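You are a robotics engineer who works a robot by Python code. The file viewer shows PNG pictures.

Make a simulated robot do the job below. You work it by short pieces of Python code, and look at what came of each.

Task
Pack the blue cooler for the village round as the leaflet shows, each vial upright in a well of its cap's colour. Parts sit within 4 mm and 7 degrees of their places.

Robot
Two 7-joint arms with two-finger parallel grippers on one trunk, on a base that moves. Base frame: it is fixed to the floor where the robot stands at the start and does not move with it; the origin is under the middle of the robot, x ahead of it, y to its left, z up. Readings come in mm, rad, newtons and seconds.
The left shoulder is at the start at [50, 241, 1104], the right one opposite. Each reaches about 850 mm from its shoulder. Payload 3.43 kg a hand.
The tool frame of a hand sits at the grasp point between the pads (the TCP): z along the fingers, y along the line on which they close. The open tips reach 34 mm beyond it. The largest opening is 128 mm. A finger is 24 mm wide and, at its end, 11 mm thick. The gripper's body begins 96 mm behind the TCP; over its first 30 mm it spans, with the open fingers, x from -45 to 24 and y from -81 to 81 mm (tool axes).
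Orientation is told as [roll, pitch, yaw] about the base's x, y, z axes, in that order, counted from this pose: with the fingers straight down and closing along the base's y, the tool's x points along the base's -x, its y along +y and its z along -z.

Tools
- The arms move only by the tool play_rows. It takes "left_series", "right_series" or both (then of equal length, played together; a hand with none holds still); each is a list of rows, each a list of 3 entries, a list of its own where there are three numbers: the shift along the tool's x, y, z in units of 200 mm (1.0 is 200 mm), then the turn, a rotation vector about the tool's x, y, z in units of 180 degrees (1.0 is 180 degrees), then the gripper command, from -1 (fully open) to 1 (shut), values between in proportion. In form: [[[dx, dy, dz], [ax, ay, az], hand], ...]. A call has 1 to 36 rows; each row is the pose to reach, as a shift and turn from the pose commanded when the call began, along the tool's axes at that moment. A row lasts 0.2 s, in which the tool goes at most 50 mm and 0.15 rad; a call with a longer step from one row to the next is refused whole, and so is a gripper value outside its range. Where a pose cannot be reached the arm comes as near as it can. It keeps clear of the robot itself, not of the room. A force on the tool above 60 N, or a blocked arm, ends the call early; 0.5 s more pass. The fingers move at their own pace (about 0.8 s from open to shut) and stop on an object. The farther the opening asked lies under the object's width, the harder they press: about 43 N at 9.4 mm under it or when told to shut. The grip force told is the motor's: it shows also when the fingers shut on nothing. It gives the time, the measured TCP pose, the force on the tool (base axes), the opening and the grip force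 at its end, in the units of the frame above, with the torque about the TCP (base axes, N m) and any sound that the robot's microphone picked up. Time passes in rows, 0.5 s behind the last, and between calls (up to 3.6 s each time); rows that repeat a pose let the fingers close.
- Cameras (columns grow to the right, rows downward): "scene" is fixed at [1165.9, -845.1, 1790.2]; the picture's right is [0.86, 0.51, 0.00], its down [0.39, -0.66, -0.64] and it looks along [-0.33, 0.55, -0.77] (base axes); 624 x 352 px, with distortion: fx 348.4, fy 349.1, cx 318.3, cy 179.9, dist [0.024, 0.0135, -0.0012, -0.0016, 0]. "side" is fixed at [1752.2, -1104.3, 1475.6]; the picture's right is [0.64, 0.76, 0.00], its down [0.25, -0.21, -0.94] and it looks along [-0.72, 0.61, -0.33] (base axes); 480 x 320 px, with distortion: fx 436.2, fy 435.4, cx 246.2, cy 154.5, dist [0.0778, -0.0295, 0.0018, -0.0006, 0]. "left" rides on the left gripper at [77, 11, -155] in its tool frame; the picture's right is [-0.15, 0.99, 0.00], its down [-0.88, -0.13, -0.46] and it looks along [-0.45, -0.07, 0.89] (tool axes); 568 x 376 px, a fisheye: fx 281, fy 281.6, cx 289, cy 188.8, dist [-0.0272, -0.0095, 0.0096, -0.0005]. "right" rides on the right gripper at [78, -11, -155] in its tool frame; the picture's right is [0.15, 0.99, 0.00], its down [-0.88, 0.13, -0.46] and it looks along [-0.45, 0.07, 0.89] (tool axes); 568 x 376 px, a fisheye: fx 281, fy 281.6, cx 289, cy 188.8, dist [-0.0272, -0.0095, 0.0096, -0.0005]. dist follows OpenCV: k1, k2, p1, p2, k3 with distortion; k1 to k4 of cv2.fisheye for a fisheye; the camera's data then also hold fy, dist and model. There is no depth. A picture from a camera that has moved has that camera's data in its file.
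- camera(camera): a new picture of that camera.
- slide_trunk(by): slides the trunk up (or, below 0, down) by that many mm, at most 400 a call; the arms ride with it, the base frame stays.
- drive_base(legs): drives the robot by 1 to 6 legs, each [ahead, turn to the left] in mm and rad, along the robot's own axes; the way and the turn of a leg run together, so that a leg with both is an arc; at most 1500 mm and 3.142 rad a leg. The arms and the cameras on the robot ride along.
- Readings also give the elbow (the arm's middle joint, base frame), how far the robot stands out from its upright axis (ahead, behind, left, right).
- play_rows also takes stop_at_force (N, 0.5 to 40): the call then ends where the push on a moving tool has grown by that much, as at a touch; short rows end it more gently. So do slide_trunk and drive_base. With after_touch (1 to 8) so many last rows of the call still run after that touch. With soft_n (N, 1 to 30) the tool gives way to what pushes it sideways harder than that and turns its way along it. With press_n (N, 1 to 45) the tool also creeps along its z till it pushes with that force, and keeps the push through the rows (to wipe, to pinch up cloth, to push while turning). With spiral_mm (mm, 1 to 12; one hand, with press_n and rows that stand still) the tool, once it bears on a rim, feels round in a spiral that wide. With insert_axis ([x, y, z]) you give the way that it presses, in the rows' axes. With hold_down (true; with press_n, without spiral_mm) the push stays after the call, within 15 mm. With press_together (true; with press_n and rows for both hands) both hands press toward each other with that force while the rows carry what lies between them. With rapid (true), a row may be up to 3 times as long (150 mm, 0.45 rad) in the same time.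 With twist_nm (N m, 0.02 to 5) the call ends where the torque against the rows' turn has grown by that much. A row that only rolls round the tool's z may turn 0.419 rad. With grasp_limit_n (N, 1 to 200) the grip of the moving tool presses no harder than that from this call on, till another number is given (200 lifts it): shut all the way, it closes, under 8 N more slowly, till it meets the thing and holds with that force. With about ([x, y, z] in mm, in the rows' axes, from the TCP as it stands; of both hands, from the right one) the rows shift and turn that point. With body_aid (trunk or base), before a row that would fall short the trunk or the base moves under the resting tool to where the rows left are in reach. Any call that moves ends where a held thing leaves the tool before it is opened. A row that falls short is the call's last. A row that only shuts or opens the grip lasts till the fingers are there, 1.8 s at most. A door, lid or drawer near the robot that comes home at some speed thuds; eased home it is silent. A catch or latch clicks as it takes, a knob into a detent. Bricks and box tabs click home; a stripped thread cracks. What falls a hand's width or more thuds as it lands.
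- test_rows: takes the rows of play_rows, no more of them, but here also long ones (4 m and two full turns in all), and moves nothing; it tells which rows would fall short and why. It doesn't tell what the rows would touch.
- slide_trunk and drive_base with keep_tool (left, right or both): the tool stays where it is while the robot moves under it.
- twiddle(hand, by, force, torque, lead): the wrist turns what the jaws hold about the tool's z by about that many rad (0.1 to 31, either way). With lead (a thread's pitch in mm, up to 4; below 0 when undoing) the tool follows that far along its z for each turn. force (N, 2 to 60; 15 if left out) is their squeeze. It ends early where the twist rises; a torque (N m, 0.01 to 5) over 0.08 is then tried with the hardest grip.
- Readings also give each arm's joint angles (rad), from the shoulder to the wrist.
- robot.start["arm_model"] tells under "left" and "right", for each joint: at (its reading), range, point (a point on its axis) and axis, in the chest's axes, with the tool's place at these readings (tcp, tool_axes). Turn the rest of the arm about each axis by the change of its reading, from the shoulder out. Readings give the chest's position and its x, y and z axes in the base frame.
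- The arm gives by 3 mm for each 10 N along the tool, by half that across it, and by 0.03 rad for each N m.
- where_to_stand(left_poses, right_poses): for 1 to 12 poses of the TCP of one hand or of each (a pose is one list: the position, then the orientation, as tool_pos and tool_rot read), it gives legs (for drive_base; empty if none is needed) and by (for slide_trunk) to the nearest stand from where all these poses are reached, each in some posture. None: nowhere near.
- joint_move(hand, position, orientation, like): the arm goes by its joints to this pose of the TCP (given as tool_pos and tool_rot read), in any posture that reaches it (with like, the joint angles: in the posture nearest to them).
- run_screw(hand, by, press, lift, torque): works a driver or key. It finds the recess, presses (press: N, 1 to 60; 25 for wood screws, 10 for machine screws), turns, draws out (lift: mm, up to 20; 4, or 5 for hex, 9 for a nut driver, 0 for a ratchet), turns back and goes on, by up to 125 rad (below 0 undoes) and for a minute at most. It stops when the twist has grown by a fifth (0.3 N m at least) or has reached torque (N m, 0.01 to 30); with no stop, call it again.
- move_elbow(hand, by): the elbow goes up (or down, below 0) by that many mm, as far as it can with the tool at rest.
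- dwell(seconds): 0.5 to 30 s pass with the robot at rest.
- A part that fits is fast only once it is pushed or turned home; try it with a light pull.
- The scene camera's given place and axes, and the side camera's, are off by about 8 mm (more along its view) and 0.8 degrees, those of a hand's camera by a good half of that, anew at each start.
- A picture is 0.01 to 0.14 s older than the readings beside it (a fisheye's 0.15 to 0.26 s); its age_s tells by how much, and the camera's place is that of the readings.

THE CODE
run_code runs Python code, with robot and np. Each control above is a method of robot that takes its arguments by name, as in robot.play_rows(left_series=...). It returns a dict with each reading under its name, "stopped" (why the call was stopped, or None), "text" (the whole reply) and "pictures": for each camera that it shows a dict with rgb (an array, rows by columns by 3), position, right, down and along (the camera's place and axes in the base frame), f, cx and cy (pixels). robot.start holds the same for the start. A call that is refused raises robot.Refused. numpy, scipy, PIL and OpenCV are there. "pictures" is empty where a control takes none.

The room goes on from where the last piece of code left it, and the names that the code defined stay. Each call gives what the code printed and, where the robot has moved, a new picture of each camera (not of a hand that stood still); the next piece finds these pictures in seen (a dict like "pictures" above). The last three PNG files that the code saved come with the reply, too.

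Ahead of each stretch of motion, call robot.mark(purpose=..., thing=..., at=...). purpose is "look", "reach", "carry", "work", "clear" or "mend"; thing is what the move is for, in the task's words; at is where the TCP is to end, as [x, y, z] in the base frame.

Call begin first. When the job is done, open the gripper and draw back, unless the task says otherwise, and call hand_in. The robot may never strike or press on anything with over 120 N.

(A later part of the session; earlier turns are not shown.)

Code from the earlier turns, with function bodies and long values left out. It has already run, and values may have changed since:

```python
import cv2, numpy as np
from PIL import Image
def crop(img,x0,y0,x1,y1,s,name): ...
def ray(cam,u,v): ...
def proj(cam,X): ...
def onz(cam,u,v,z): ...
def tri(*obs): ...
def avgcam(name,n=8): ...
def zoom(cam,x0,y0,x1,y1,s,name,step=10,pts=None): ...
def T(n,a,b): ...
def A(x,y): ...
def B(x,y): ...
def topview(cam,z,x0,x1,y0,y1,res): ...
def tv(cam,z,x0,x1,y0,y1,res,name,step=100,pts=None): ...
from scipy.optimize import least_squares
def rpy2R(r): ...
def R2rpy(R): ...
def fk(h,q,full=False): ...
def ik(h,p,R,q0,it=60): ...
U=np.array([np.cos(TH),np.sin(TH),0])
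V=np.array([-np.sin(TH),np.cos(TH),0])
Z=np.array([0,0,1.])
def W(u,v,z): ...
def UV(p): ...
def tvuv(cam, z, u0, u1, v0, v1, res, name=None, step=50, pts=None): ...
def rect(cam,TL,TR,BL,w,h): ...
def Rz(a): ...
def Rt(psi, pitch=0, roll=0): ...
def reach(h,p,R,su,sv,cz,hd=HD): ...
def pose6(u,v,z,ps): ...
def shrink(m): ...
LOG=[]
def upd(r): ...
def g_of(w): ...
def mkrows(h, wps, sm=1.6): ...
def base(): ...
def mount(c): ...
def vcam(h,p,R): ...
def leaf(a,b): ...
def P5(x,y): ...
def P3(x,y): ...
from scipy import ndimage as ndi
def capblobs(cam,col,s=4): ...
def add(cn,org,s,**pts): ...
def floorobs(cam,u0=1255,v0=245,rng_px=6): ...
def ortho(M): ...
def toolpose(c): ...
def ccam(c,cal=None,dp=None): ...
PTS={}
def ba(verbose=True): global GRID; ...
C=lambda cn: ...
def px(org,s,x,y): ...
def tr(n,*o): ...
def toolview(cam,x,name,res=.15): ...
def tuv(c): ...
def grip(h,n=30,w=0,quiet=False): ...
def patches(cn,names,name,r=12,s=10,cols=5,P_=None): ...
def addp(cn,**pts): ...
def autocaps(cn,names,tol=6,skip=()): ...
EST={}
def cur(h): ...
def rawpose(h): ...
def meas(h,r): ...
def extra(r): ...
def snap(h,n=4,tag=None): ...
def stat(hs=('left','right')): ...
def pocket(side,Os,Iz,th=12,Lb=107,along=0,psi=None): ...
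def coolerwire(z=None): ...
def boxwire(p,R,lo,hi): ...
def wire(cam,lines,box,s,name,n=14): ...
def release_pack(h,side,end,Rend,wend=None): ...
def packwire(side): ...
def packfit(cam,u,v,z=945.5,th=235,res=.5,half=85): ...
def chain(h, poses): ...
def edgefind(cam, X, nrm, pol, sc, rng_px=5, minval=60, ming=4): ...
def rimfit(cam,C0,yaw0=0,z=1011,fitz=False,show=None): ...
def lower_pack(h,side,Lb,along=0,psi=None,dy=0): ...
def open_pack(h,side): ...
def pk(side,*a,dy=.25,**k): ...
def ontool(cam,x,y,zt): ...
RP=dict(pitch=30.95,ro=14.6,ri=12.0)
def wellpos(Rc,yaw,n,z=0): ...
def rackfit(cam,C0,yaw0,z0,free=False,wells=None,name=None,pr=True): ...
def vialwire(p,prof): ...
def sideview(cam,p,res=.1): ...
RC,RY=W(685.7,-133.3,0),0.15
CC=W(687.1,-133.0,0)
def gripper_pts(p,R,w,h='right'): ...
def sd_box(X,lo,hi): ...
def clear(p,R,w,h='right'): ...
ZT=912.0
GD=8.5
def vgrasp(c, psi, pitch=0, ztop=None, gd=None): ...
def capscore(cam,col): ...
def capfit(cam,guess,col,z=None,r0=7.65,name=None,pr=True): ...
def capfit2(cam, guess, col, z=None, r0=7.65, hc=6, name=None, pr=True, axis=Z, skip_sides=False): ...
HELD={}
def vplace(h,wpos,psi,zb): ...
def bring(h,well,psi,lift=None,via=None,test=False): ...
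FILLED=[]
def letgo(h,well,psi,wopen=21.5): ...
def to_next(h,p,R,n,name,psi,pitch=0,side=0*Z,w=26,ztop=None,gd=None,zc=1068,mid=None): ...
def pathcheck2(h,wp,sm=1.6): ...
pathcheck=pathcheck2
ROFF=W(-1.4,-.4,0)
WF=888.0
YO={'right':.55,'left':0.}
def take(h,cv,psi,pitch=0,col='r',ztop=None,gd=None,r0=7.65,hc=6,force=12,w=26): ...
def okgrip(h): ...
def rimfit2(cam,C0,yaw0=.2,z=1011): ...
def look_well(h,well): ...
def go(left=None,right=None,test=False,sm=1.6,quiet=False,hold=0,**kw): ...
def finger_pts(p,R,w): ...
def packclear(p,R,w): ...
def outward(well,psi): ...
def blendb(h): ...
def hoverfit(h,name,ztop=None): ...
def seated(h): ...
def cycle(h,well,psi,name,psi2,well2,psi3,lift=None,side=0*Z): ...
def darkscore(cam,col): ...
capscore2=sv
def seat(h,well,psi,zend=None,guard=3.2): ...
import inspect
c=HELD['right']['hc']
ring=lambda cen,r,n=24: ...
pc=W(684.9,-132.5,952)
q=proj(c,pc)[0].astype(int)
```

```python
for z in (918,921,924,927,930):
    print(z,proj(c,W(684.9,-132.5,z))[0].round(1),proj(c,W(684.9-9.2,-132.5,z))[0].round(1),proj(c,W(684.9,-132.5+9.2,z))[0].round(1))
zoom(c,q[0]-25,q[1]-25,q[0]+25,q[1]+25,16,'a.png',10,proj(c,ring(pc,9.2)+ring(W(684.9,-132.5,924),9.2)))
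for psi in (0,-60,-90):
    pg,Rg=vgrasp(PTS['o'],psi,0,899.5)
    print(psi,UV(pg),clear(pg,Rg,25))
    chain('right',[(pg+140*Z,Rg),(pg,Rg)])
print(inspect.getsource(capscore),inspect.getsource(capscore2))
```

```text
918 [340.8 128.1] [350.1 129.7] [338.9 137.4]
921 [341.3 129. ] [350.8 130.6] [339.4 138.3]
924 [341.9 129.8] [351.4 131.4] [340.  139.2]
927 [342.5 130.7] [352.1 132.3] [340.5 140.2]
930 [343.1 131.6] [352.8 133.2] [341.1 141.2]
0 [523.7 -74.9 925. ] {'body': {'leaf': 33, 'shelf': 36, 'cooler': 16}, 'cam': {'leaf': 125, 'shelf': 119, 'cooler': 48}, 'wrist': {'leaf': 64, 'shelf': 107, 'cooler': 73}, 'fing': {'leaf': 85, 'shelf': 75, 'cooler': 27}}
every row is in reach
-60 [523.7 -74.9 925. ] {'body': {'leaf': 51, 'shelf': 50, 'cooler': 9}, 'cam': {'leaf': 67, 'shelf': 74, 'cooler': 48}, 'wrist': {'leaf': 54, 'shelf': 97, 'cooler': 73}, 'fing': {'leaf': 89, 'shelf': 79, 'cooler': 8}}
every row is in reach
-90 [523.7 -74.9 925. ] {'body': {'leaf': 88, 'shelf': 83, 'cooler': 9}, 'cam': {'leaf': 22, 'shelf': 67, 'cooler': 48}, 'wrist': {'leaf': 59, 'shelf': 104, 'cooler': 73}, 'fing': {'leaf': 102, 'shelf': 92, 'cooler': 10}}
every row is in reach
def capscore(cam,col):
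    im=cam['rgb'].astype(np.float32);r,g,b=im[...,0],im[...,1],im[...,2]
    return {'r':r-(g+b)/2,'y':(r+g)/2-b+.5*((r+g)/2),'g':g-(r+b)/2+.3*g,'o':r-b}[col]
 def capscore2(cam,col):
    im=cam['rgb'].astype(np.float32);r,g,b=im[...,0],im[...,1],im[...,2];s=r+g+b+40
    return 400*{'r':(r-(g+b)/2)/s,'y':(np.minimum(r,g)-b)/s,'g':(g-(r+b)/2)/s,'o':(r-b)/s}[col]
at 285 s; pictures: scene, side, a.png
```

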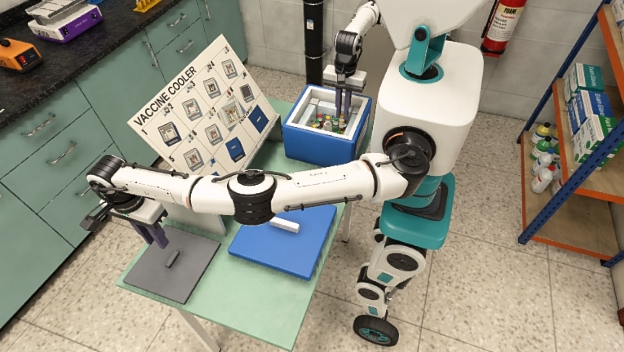

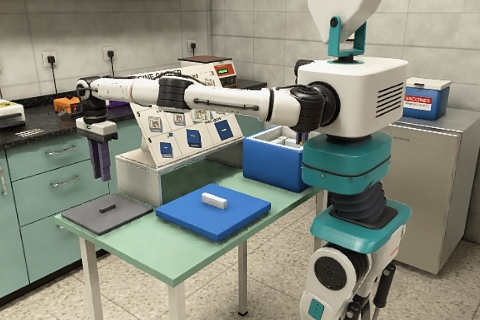

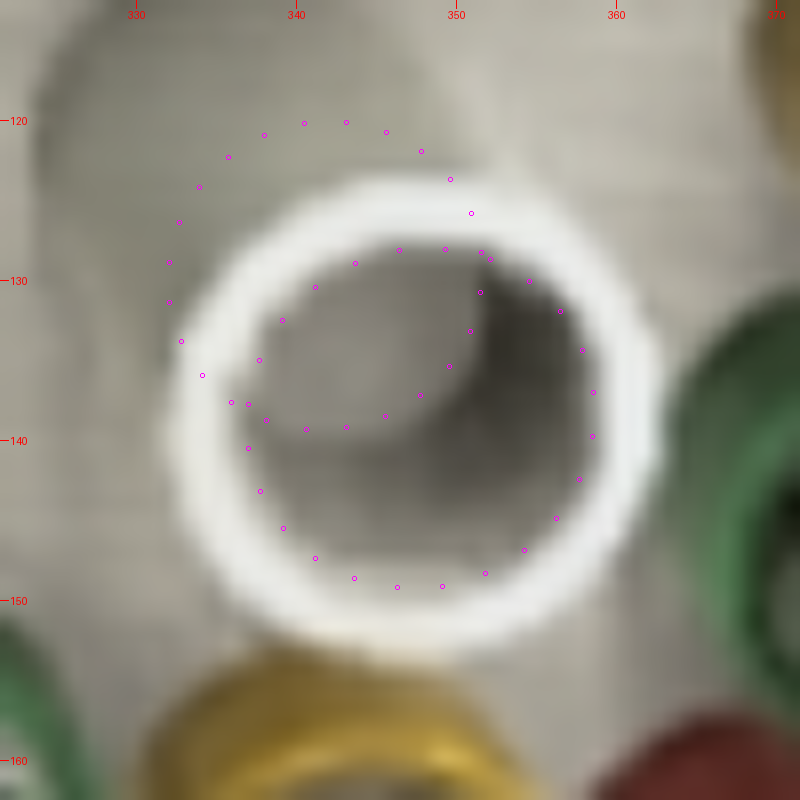

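```python
h='right'
robot.mark(purpose='carry',thing='yellow vial to its well',at=list(map(float,vplace(h,HELD[h]['target'],-90,WF)[0])))
r=seat(h,'yN',-90)
if seated(h):
    p,R,n=letgo(h,'yN',-90)
    v=to_next(h,p,R,n,'o',-90,side=-6*U,w=25,ztop=899.5)
    if v is not None: print(hoverfit(h,'o',899.5))
else: print('NOT SEATED')
```

```text
right err [0.3 0.2 3.6] [ 0.13  0.13 -0.09]
rows 14 stopped
  > stopped in row 12 (right hand): the force on the tool changed by as much as was asked; the commanded pose now lies on the row's line, as far along as the tool got
right uvz [ 732.5 -116.9  969.3] rpy [  0.1  -0.1 -90.1] w 14.3 gf 11.6 F [-0.2 -0.3 -0.5] M [-0.01 -0.02  0.03] q [ 1.47  0.85 -1.56  2.4  -1.67  1.58 -0.04] elb [ 766.  182. 1203.]
vial bottom [ 731.7 -116.9  889.1]
right uvz [ 730.9 -117.   969.3] rpy [  0.   -0.  -90.1] w 21.7 gf 0.1 F [-0.2 -0.1  0.2] M [ 0.02  0.03 -0.01] q [ 1.47  0.85 -1.56  2.39 -1.67  1.58 -0.04] elb [ 764.  179. 1204.]
clear {'body': (47, 'cooler', 13), 'cam': (39, 'leaf', 13), 'wrist': (63, 'leaf', 13), 'fing': (12, 'cooler', 12)}
test rows 14 every row is in reach
right err [-0.2  0.1  0. ] [-0.17  0.   -0.05]
rows 14 done
right uvz [521.6 -74.8 963. ] rpy [  0.    0.1 -90. ] w 24.7 gf 0.2 F [ 0.3  0.3 -0.4] M [-0.01 -0.04  0.  ] q [ 1.48  0.69 -1.52  1.57 -1.64  1.56 -0.7 ] elb [ 731.  141. 1202.]
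cap [522.3 -75.9 899.5] r 7.83 n 48 med 0.22 off guess [-1.4 -1.1]
cap2 [522.3 -75.1 899.5] r 7.66 n 48 med 0.03 off guess [0.  0.9]
(array([527.09856711,  25.68166066, 899.5       ]), np.float64(0.8517171837429166))
at 293 s; pictures: scene, right, side, b.png
```

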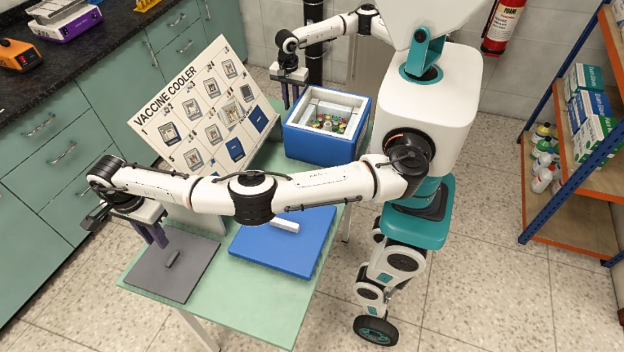

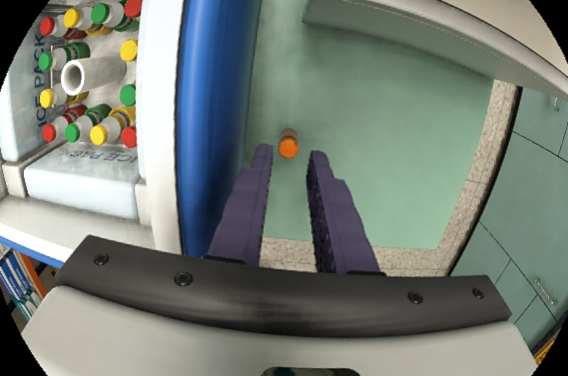

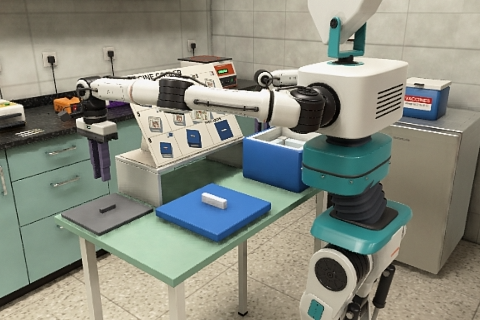

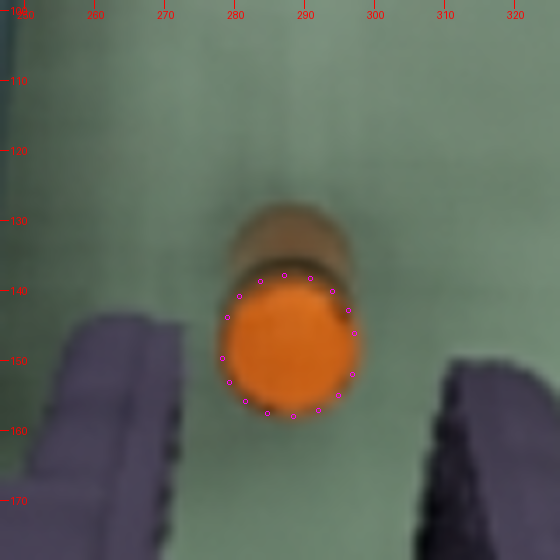

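```python
v,dd=hoverfit(h,'o',899.5)
H=take(h,v,-90,col='o',ztop=899.5,w=25)
```

```text
right err [-0.2  1.3 -1. ] [-0.06  0.   -0.05]
rows 5 done
right uvz [522.8 -75.1 924.8] rpy [  0.   0. -90.] w 24.7 gf 0.0 F [0.1 0.9 0.2] M [-0.01 -0.01  0.01] q [ 1.41  0.68 -1.55  1.56 -1.69  1.49 -0.7 ] elb [ 732.  139. 1186.]
right uvz [522.8 -75.1 924.8] rpy [  0.   0. -90.] w 15.1 gf 9.4 F [-0.3  0.3  0.7] M [-0.    0.03  0.  ] q [ 1.41  0.68 -1.55  1.56 -1.69  1.49 -0.7 ] elb [ 732.  139. 1186.]
cap2 [521.9 -74.9 899.5] r 7.39 n 48 med 0.26 off guess [-0.4  0.4]
in hand: top [-0.2  0.9 25.3] bottom [-0.2  0.9 67.3]
at 296 s; pictures: scene, right, side, c.png
```

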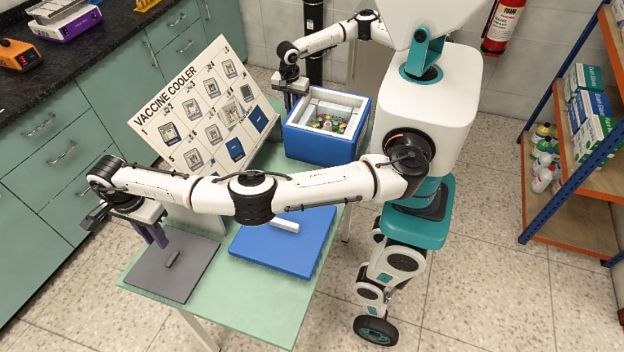

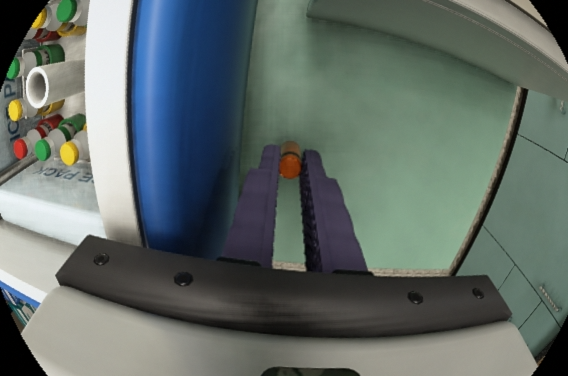

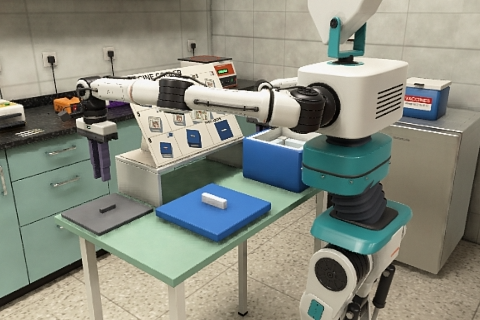

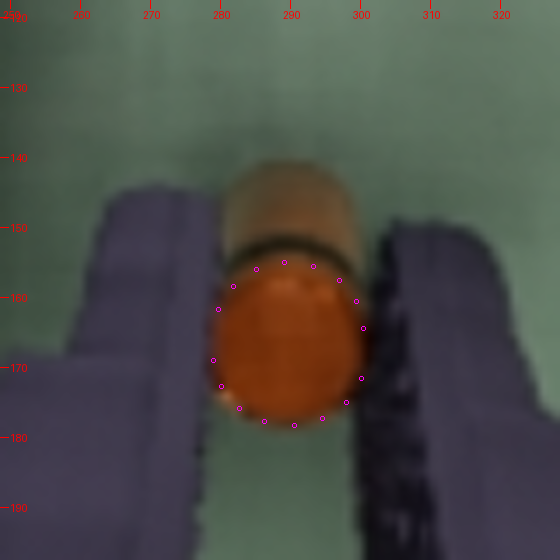

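```python
sL=snap('left',6,'pad0');cL=ccam(sL)
Image.fromarray(cv2.resize(cL['rgb'],None,fx=2,fy=2,interpolation=cv2.INTER_CUBIC)).save('a.png')
tvuv(cL,868,315,550,-860,-620,.25,'b.png',20)
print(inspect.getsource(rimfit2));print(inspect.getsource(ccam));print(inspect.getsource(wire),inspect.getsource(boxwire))
print([ (i,c.get('name'),c.get('tag')) for i,c in enumerate(LOG) if c.get('tag')])
```

```text
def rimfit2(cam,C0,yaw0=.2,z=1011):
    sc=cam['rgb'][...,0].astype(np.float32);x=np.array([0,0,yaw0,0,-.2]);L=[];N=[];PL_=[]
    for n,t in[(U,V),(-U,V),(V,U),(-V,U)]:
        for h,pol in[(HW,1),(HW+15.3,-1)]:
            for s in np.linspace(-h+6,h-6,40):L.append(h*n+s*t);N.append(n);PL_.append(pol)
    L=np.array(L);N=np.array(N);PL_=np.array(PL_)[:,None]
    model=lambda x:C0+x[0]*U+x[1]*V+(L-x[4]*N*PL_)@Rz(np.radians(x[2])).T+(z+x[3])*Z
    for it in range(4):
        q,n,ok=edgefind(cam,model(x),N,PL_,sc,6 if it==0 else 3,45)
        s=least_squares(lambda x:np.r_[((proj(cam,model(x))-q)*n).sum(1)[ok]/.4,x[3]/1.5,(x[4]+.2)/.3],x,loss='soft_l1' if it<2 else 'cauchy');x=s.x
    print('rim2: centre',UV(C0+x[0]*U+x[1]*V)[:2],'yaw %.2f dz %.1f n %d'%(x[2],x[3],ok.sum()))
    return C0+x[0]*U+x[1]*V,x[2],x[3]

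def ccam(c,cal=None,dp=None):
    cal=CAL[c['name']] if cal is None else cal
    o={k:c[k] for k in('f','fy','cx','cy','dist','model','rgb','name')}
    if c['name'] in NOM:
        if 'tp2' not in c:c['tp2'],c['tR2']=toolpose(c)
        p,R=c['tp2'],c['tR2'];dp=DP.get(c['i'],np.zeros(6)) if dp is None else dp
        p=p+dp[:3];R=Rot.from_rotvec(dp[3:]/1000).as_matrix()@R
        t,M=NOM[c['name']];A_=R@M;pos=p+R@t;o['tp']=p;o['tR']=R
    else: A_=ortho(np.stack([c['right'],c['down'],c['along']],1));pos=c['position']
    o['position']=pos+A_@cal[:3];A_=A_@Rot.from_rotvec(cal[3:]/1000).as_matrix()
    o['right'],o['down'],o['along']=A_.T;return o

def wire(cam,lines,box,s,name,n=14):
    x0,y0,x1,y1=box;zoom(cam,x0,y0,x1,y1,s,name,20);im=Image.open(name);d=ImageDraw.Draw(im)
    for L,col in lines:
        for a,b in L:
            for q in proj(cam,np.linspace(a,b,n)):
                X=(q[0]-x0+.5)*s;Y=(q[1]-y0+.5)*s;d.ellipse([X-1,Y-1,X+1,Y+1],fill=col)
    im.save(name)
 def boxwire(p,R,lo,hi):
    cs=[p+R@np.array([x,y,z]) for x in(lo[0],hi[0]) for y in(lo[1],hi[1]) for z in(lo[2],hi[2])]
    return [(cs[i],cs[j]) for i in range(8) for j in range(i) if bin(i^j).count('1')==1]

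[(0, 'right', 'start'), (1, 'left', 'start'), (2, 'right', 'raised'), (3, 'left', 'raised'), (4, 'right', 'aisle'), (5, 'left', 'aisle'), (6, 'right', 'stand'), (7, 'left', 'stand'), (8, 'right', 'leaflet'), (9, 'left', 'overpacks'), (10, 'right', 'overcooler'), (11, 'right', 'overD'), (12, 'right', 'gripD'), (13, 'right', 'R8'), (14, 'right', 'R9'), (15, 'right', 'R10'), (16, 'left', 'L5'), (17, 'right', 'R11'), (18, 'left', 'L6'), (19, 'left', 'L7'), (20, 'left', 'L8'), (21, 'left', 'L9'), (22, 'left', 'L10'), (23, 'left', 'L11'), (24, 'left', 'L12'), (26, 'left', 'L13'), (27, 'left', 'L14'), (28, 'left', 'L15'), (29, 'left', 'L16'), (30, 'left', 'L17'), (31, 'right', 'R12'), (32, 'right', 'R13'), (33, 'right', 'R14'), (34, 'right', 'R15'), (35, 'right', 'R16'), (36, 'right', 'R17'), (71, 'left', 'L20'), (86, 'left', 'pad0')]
at 296 s; pictures: a.png, b.png
```

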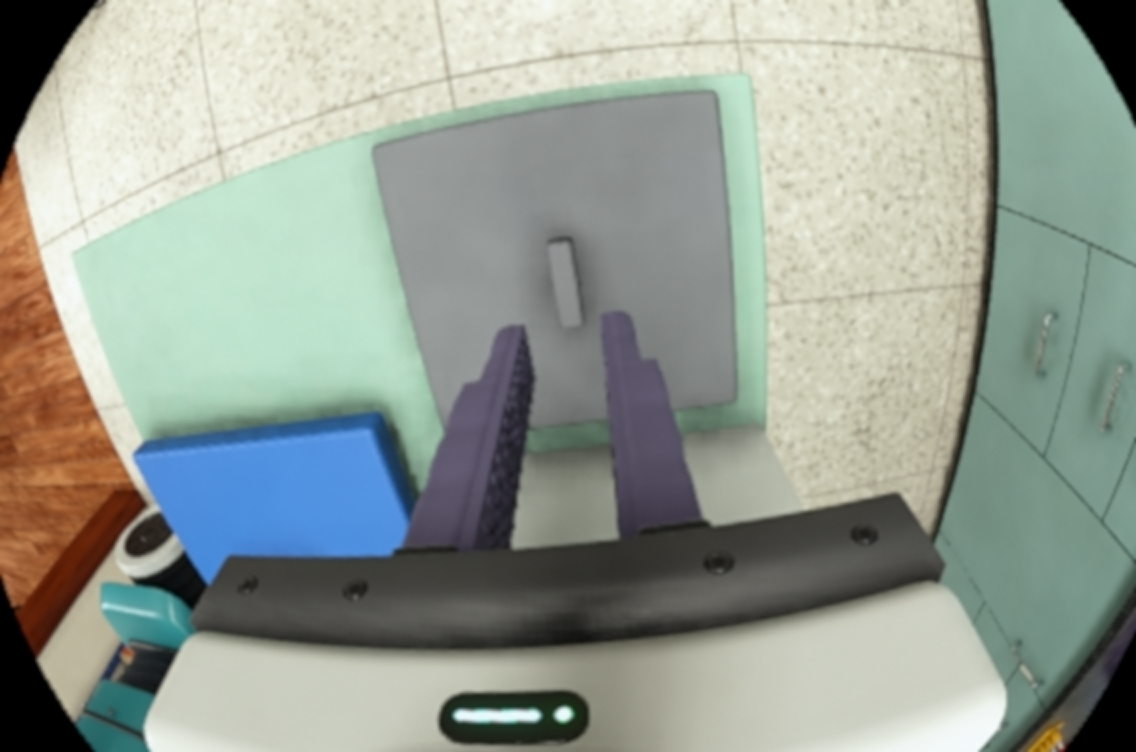

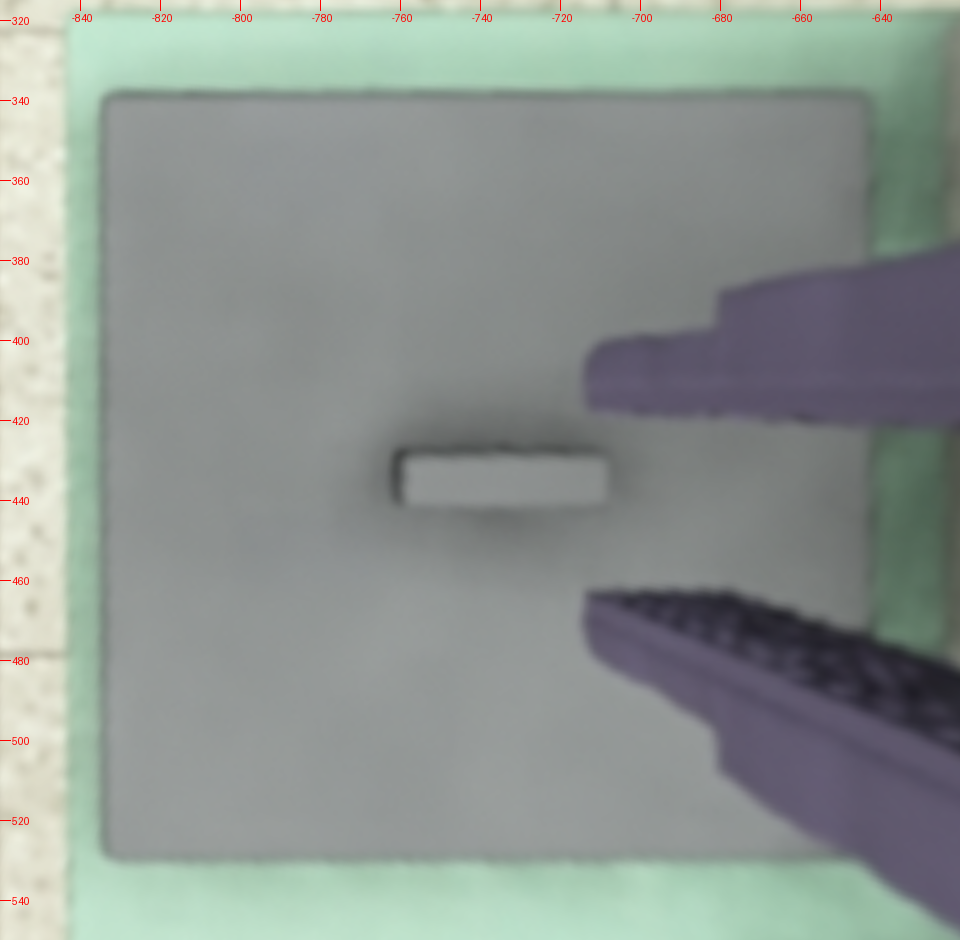

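```python
h='right';H=HELD[h];H['b']=.5*(H['b']+np.array([.1,.7,67.4]))
p0,R0_=cur(h);pc=RC*np.array([1,1,0])
ph,Rh=vplace(h,pc,-90,984);pt,_=vplace(h,pc-12*U,-90,1034)
lift=p0+(1036-857.5)*Z+4*U
wp=[(p0+25*Z-1*U,R0_,None,22),(p0+120*Z-3*U,R0_,None,44),(lift,R0_,None,44),(pt,Rh,None,44),(ph,Rh,None,28)]
pathcheck(h,wp)
rows,_=mkrows(h,wp)
print([tuple(UV(p0+R0_@np.array(r[0])*200+R0_@H['b']).round()[[0,2]]) for r in rows])
r=go(right=wp,test=True)
```

```text
clear {'body': (15, 'cooler', 0), 'cam': (24, 'leaf', 0), 'wrist': (59, 'leaf', 0), 'fing': (23, 'cooler', 0)}
[(np.float64(522.0), np.float64(864.0)), (np.float64(521.0), np.float64(886.0)), (np.float64(520.0), np.float64(925.0)), (np.float64(520.0), np.float64(967.0)), (np.float64(523.0), np.float64(1009.0)), (np.float64(543.0), np.float64(1033.0)), (np.float64(581.0), np.float64(1035.0)), (np.float64(621.0), np.float64(1035.0)), (np.float64(658.0), np.float64(1032.0)), (np.float64(678.0), np.float64(1016.0)), (np.float64(684.0), np.float64(993.0)), (np.float64(686.0), np.float64(984.0))]
test rows 12 every row is in reach
at 296 s; pictures: scene, side
```

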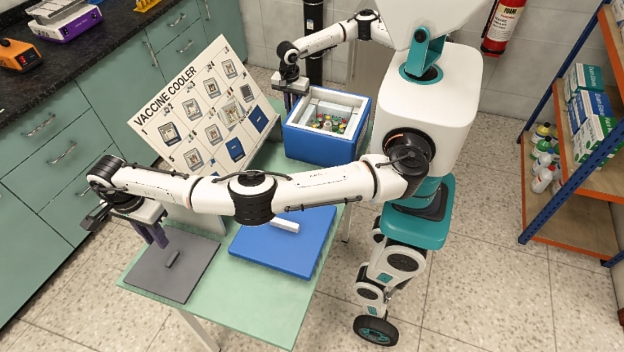

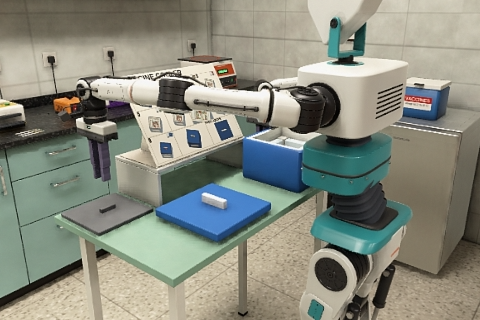

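```python
robot.mark(purpose='carry',thing='orange indicator to the centre post of the rack',at=list(map(float,vplace(h,pc,-90,926)[0])))
go(right=wp)
s_=snap(h,6,'overpost');c=ccam(s_);Cf,yf,dz=rimfit2(c,CC)
dz=float(np.clip(dz,-2.5,2.5))*.7;p,R=cur(h);EST[h]=(p-dz*Z,R);s_['tp2']=EST[h][0];c=ccam(s_)
Cf,yf,dz=rimfit2(c,CC)
p,R=c['tp'],c['tR'];bb=p+R@H['b'];tt=p+R@H['t'];pc=(Cf+ROFF)*np.array([1,1,0])
q=proj(c,pc+952*Z)[0].astype(int)
zoom(c,q[0]-40,q[1]-40,q[0]+40,q[1]+50,10,'a.png',10,proj(c,ring(pc+952*Z,13)+ring(pc+952*Z,9.2)+ring(pc+888*Z,13)+ring(bb,7.2,12)+ring(tt,7.7,12)))
print('post by rim',UV(pc),'bottom',UV(bb))
```

```text
right err [ 0.4 -0.4  0.2] [-0.04  0.   -0.03]
rows 12 done
right uvz [ 686.7 -133.5 1051.4] rpy [  0.   0. -90.] w 15.1 gf 10.1 F [ 0.2  0.2 -0.2] M [-0.03 -0.    0.02] q [ 1.61  0.75 -1.41  2.2  -1.44  1.7  -0.12] elb [ 742.  160. 1242.]
rim2: centre [ 687.1 -133.4] yaw 0.28 dz 1.2 n 230
rim2: centre [ 687.1 -133.4] yaw 0.27 dz 0.4 n 230
post by rim [ 685.7 -133.8    0. ] bottom [ 685.9 -133.5  983.2]
at 298 s; pictures: scene, right, side, a.png
```

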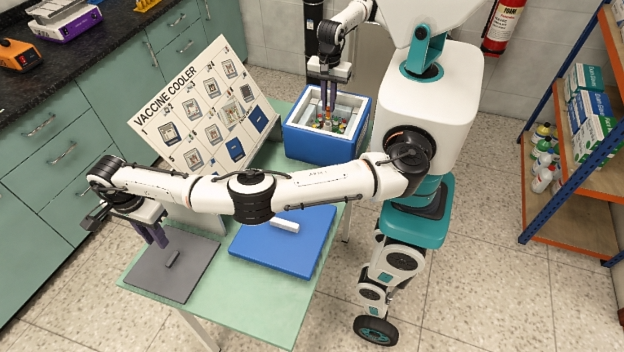

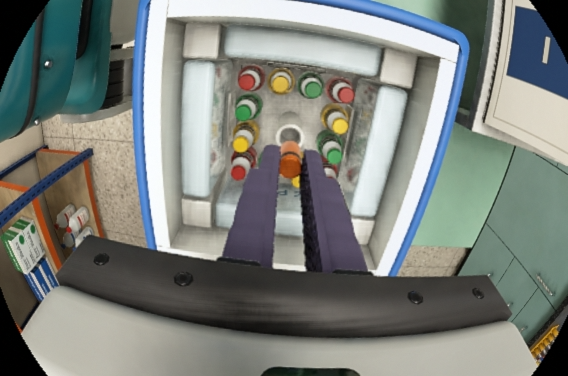

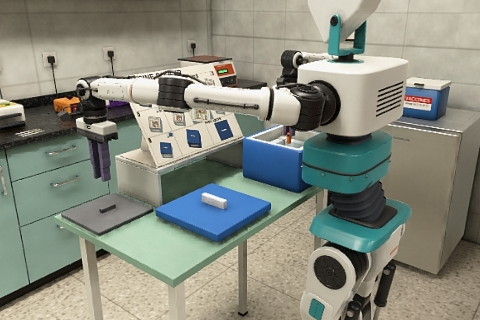

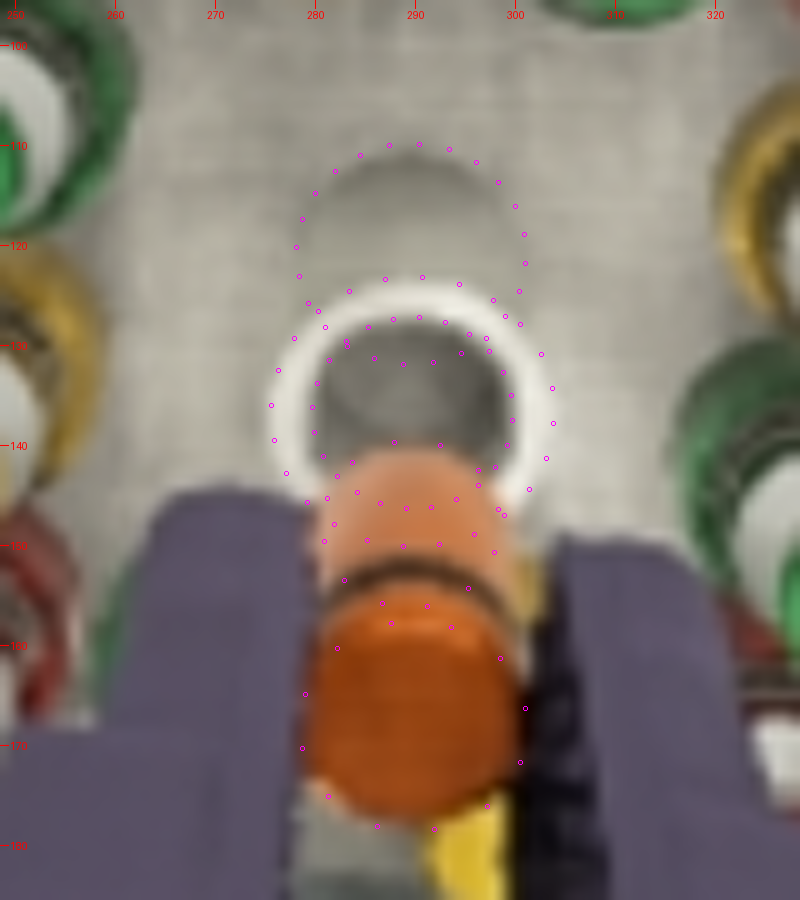

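```python
cs=C('side') if False else ccam(dict(avgcam('side',3),name='side'))
csc=ccam(dict(avgcam('scene',3),name='scene'))
for px,z in [((437,275),0),((478,255),0),((452,128),850),((400,122),850)]:
    print(px,UV(onz(cs,px,z)).round())
Image.fromarray(cv2.resize(cs['rgb'],None,fx=2,fy=2,interpolation=cv2.INTER_CUBIC)).save('a.png')
Image.fromarray(cv2.resize(csc['rgb'],None,fx=2,fy=2,interpolation=cv2.INTER_CUBIC)).save('b.png')
chain('right',[(W(686,-133,995),Rt(-90)),(W(686,-133,1075),Rt(-80)),(W(665,0,1075),Rt(-40,0,6)),(W(650,105,1035),Rt(0,0,15))])
chain('left',[(W(434,-738,903),Rt(-90)),(W(434,-738,940),Rt(-90)),(W(660,-738,1000),Rt(-90)),(W(687,-450,1080),Rt(-90)),(W(687,-133,1080),Rt(-90)),(W(687,-133,1010),Rt(-90)),(W(687,-133,1080),Rt(-90)),(W(692,-546,1080),Rt(0)),(W(692,-546,930),Rt(0)),(W(692,-546,1100),Rt(0)),(W(687,-133,1100),Rt(-90)),(W(687,-133,1065),Rt(-90))])
```

```text
Traceback (most recent call last):
  File "code104", line 5, in <module>
    print(px,UV(onz(cs,px,z)).round())
                ~~~^^^^^^^^^
TypeError: onz() missing 1 required positional argument: 'z'
at 298 s; pictures: none, as the robot has not moved
```

```python
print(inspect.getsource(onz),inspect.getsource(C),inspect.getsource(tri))
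for px,z in [((437,275),0),((478,255),0),((452,128),850),((400,122),850)]:
    print(px,UV(onz(cs,px[0],px[1],z)).round())
Image.fromarray(cv2.resize(cs['rgb'],None,fx=2,fy=2,interpolation=cv2.INTER_CUBIC)).save('a.png')
Image.fromarray(cv2.resize(csc['rgb'],None,fx=2,fy=2,interpolation=cv2.INTER_CUBIC)).save('b.png')
chain('right',[(W(686,-133,995),Rt(-90)),(W(686,-133,1075),Rt(-80)),(W(665,0,1075),Rt(-40,0,6)),(W(650,105,1035),Rt(0,0,15))])
chain('left',[(W(434,-738,903),Rt(-90)),(W(434,-738,940),Rt(-90)),(W(660,-738,1000),Rt(-90)),(W(687,-450,1080),Rt(-90)),(W(687,-133,1080),Rt(-90)),(W(687,-133,1010),Rt(-90)),(W(687,-133,1080),Rt(-90)),(W(692,-546,1080),Rt(0)),(W(692,-546,930),Rt(0)),(W(692,-546,1100),Rt(0)),(W(687,-133,1100),Rt(-90)),(W(687,-133,1065),Rt(-90))])
```

```text
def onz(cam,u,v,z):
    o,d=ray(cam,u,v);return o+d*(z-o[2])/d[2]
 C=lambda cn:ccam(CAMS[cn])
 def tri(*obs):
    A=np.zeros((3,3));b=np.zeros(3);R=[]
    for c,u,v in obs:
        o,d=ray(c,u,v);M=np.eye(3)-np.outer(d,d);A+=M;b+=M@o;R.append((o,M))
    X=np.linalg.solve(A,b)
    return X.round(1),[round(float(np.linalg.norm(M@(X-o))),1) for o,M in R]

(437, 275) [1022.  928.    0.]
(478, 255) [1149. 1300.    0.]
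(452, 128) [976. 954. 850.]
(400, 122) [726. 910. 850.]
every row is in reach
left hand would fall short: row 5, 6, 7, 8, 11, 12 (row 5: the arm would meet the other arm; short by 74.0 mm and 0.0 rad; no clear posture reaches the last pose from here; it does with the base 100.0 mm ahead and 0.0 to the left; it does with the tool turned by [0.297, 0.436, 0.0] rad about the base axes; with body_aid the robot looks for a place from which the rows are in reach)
at 298 s; pictures: scene, side, a.png, b.png
```

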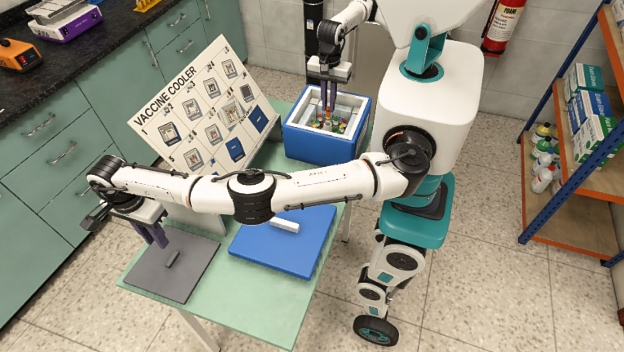

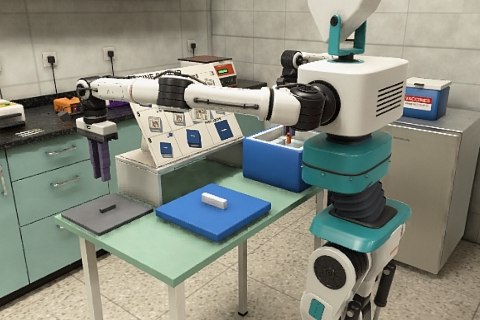

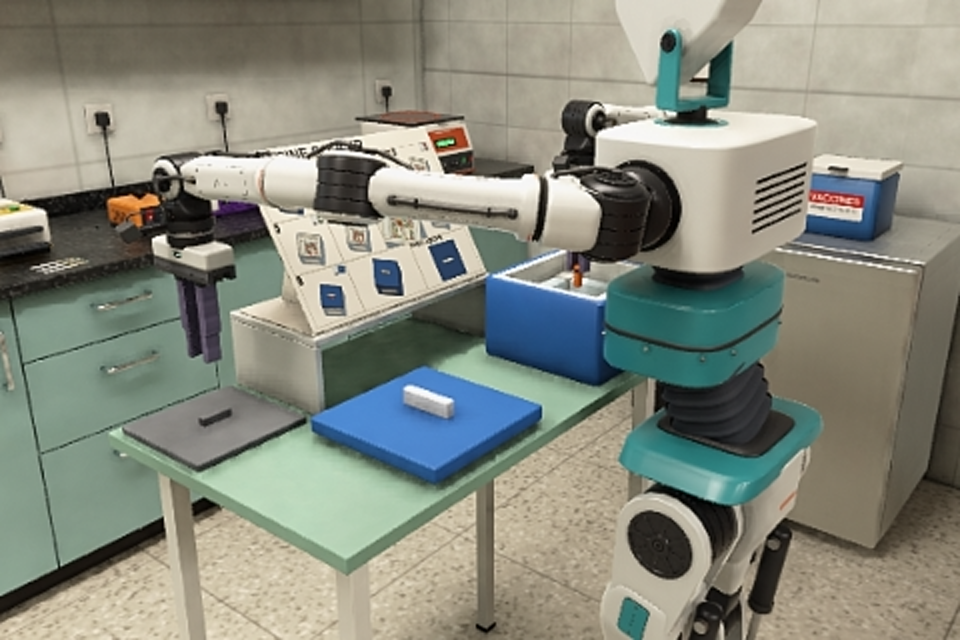

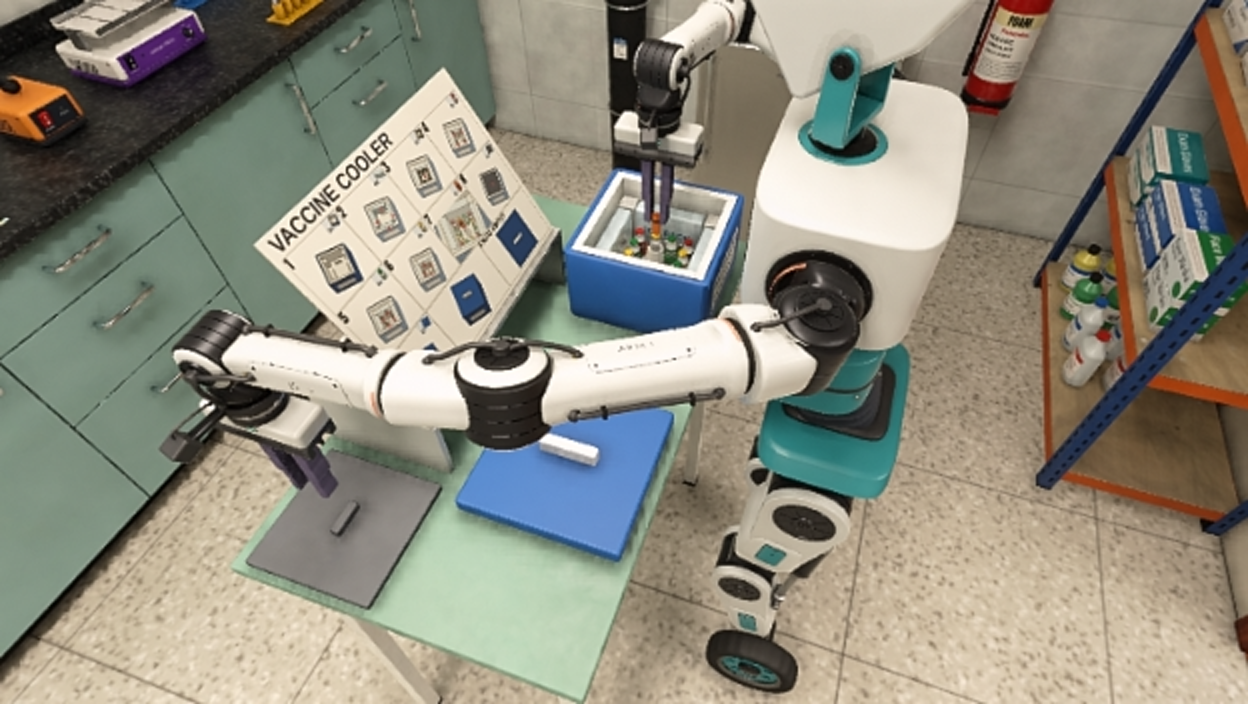

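```python
h='right';H=HELD[h];H['target']=W(685.8,-133.5,0)
robot.mark(purpose='carry',thing='orange indicator to the centre post of the rack',at=list(map(float,vplace(h,H['target'],-90,926)[0])))
P_=lambda z:vplace(h,H['target'],-90,z)
r=go(right=[(*P_(958),None,9),(*P_(931),None,5),(*P_(923),None,2)],stop_at_force=3.0,hold=2,sm=1.2)
p,R=cur(h);print('indicator bottom',UV(p+R@H['b']))
```

```text
right err [0.4 0.9 4.5] [-0.04  0.   -0.03]
rows 16 stopped
  > stopped in row 14 (right hand): the force on the tool changed by as much as was asked; the commanded pose now lies on the row's line, as far along as the tool got
right uvz [ 687.  -132.6  994.8] rpy [  0.    0.1 -90. ] w 15.1 gf 9.4 F [0.5 0.5 0.9] M [-0.01 -0.03 -0.02] q [ 1.5   0.76 -1.5   2.22 -1.6   1.62 -0.13] elb [ 748.  161. 1216.]
indicator bottom [ 686.2 -132.6  927.5]
at 302 s; pictures: scene, right, side
```

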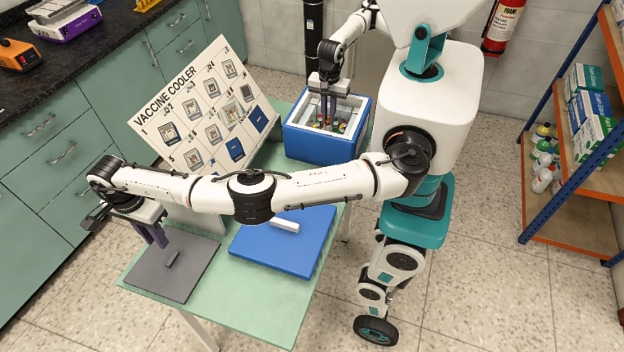

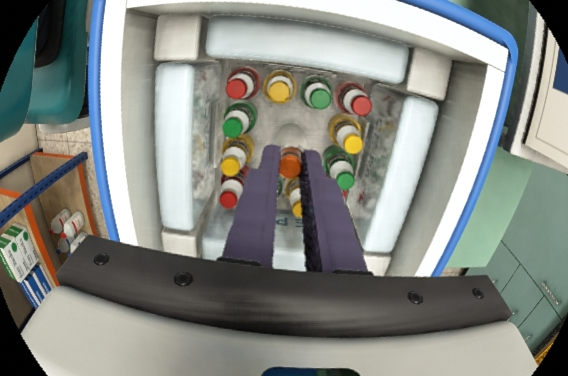

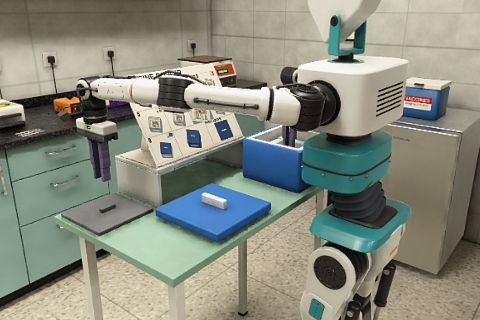

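```python
def sqfit(cam,C0,yaw0,z,hw,sc,pol,free=True,rng0=6,ming=3,minval=50,skip=None,pr=True,hw2=None,cut=8):
    L=[];N=[]
    for n,t in[(U,V),(-U,V),(V,U),(-V,U)]:
        for s in np.linspace(-1,1,44):L.append(s*t);N.append(n)
    L=np.array(L);N=np.array(N);C0=C0*np.array([1,1,0]);hw2=hw if hw2 is None else hw2
    isU=np.abs(N@U)[:,None]>.5
    model=lambda x:C0+x[0]*U+x[1]*V+(L*(np.where(isU,x[4],x[3])-cut)+N*np.where(isU,x[3],x[4]))@Rz(np.radians(x[2])).T+z*Z
    x=np.array([0,0,yaw0,hw,hw2])
    for it in range(4):
        q,n,ok=edgefind(cam,model(x),N,pol,sc,rng0 if it==0 else 2.5,minval,ming)
        if skip is not None:ok&=~skip(q)
        s=least_squares(lambda x:np.r_[((proj(cam,model(x))-q)*n).sum(1)[ok]/.3,(x[3:]-[hw,hw2])/(3 if free else .01)],x,loss='soft_l1' if it<2 else 'cauchy');x=s.x
    Cn=C0+x[0]*U+x[1]*V
    if pr:print('sq: centre',UV(Cn)[:2],'yaw %.2f half u %.2f v %.2f'%tuple(x[2:]),'n',ok.reshape(4,-1).sum(1),'med %.2f'%(np.median(np.abs(s.fun))*.3))
    return Cn,x[2],x[3:],q[ok]
def fingmask(cam):
    im=cam['rgb'].astype(int);m=((im[...,2]>im[...,1]+8)&(im[...,0]>im[...,1]+2)&(im[...,2]<im[...,0]+40))|(im.max(2)<55)
    m=ndi.binary_dilation(ndi.binary_opening(m,iterations=1),iterations=4)
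    return lambda q:m[np.clip(q[:,1].round().astype(int),0,375),np.clip(q[:,0].round().astype(int),0,567)]
im=cL['rgb'].astype(np.float32);scg=(im[...,1]-im[...,0])/(im.sum(2)+30)*900
for z in (866,868,870):
    Pc,Py,Ph,q=sqfit(cL,W(434,-738.5,0),0,z,96.5,scg,1,skip=fingmask(cL))
# thickness from the fixed cameras
def padwire(Pc,Py,hw,z0,z1,zh,hu=6,hv=24.5):
    R=Rz(np.radians(Py))@np.stack([U,V,Z],1)
    return [(boxwire(Pc,R,(-hw,-hw,z0),(hw,hw,z1)),(255,0,255)),(boxwire(Pc,R,(-hu,-hv,z1),(hu,hv,zh)),(255,255,0))]
Pc,Py,Ph,q=sqfit(cL,W(434,-738.5,0),0,868,96.5,scg,1,skip=fingmask(cL))
cs=ccam(dict(avgcam('side',8),name='side'))
wire(cs,padwire(Pc,Py,96.2,857.5,868,882),(50,180,165,245),9,'a.png')
wire(cL,padwire(Pc,Py,96.2,857.5,868,882),(255,100,315,175),12,'b.png')
zoom(cs,50,180,165,245,9,'c.png')
```

```text
sq: centre [ 434.2 -737.7] yaw 0.11 half u 96.16 v 96.80 n [41 44 19 44] med 0.13
sq: centre [ 434.1 -738.3] yaw 0.12 half u 95.55 v 96.14 n [41 44 19 44] med 0.06
sq: centre [ 433.9 -738.9] yaw 0.12 half u 94.90 v 95.50 n [41 44 19 44] med 0.03
sq: centre [ 434.1 -738.3] yaw 0.12 half u 95.55 v 96.14 n [41 44 19 44] med 0.06
at 302 s; pictures: a.png, b.png, c.png
```

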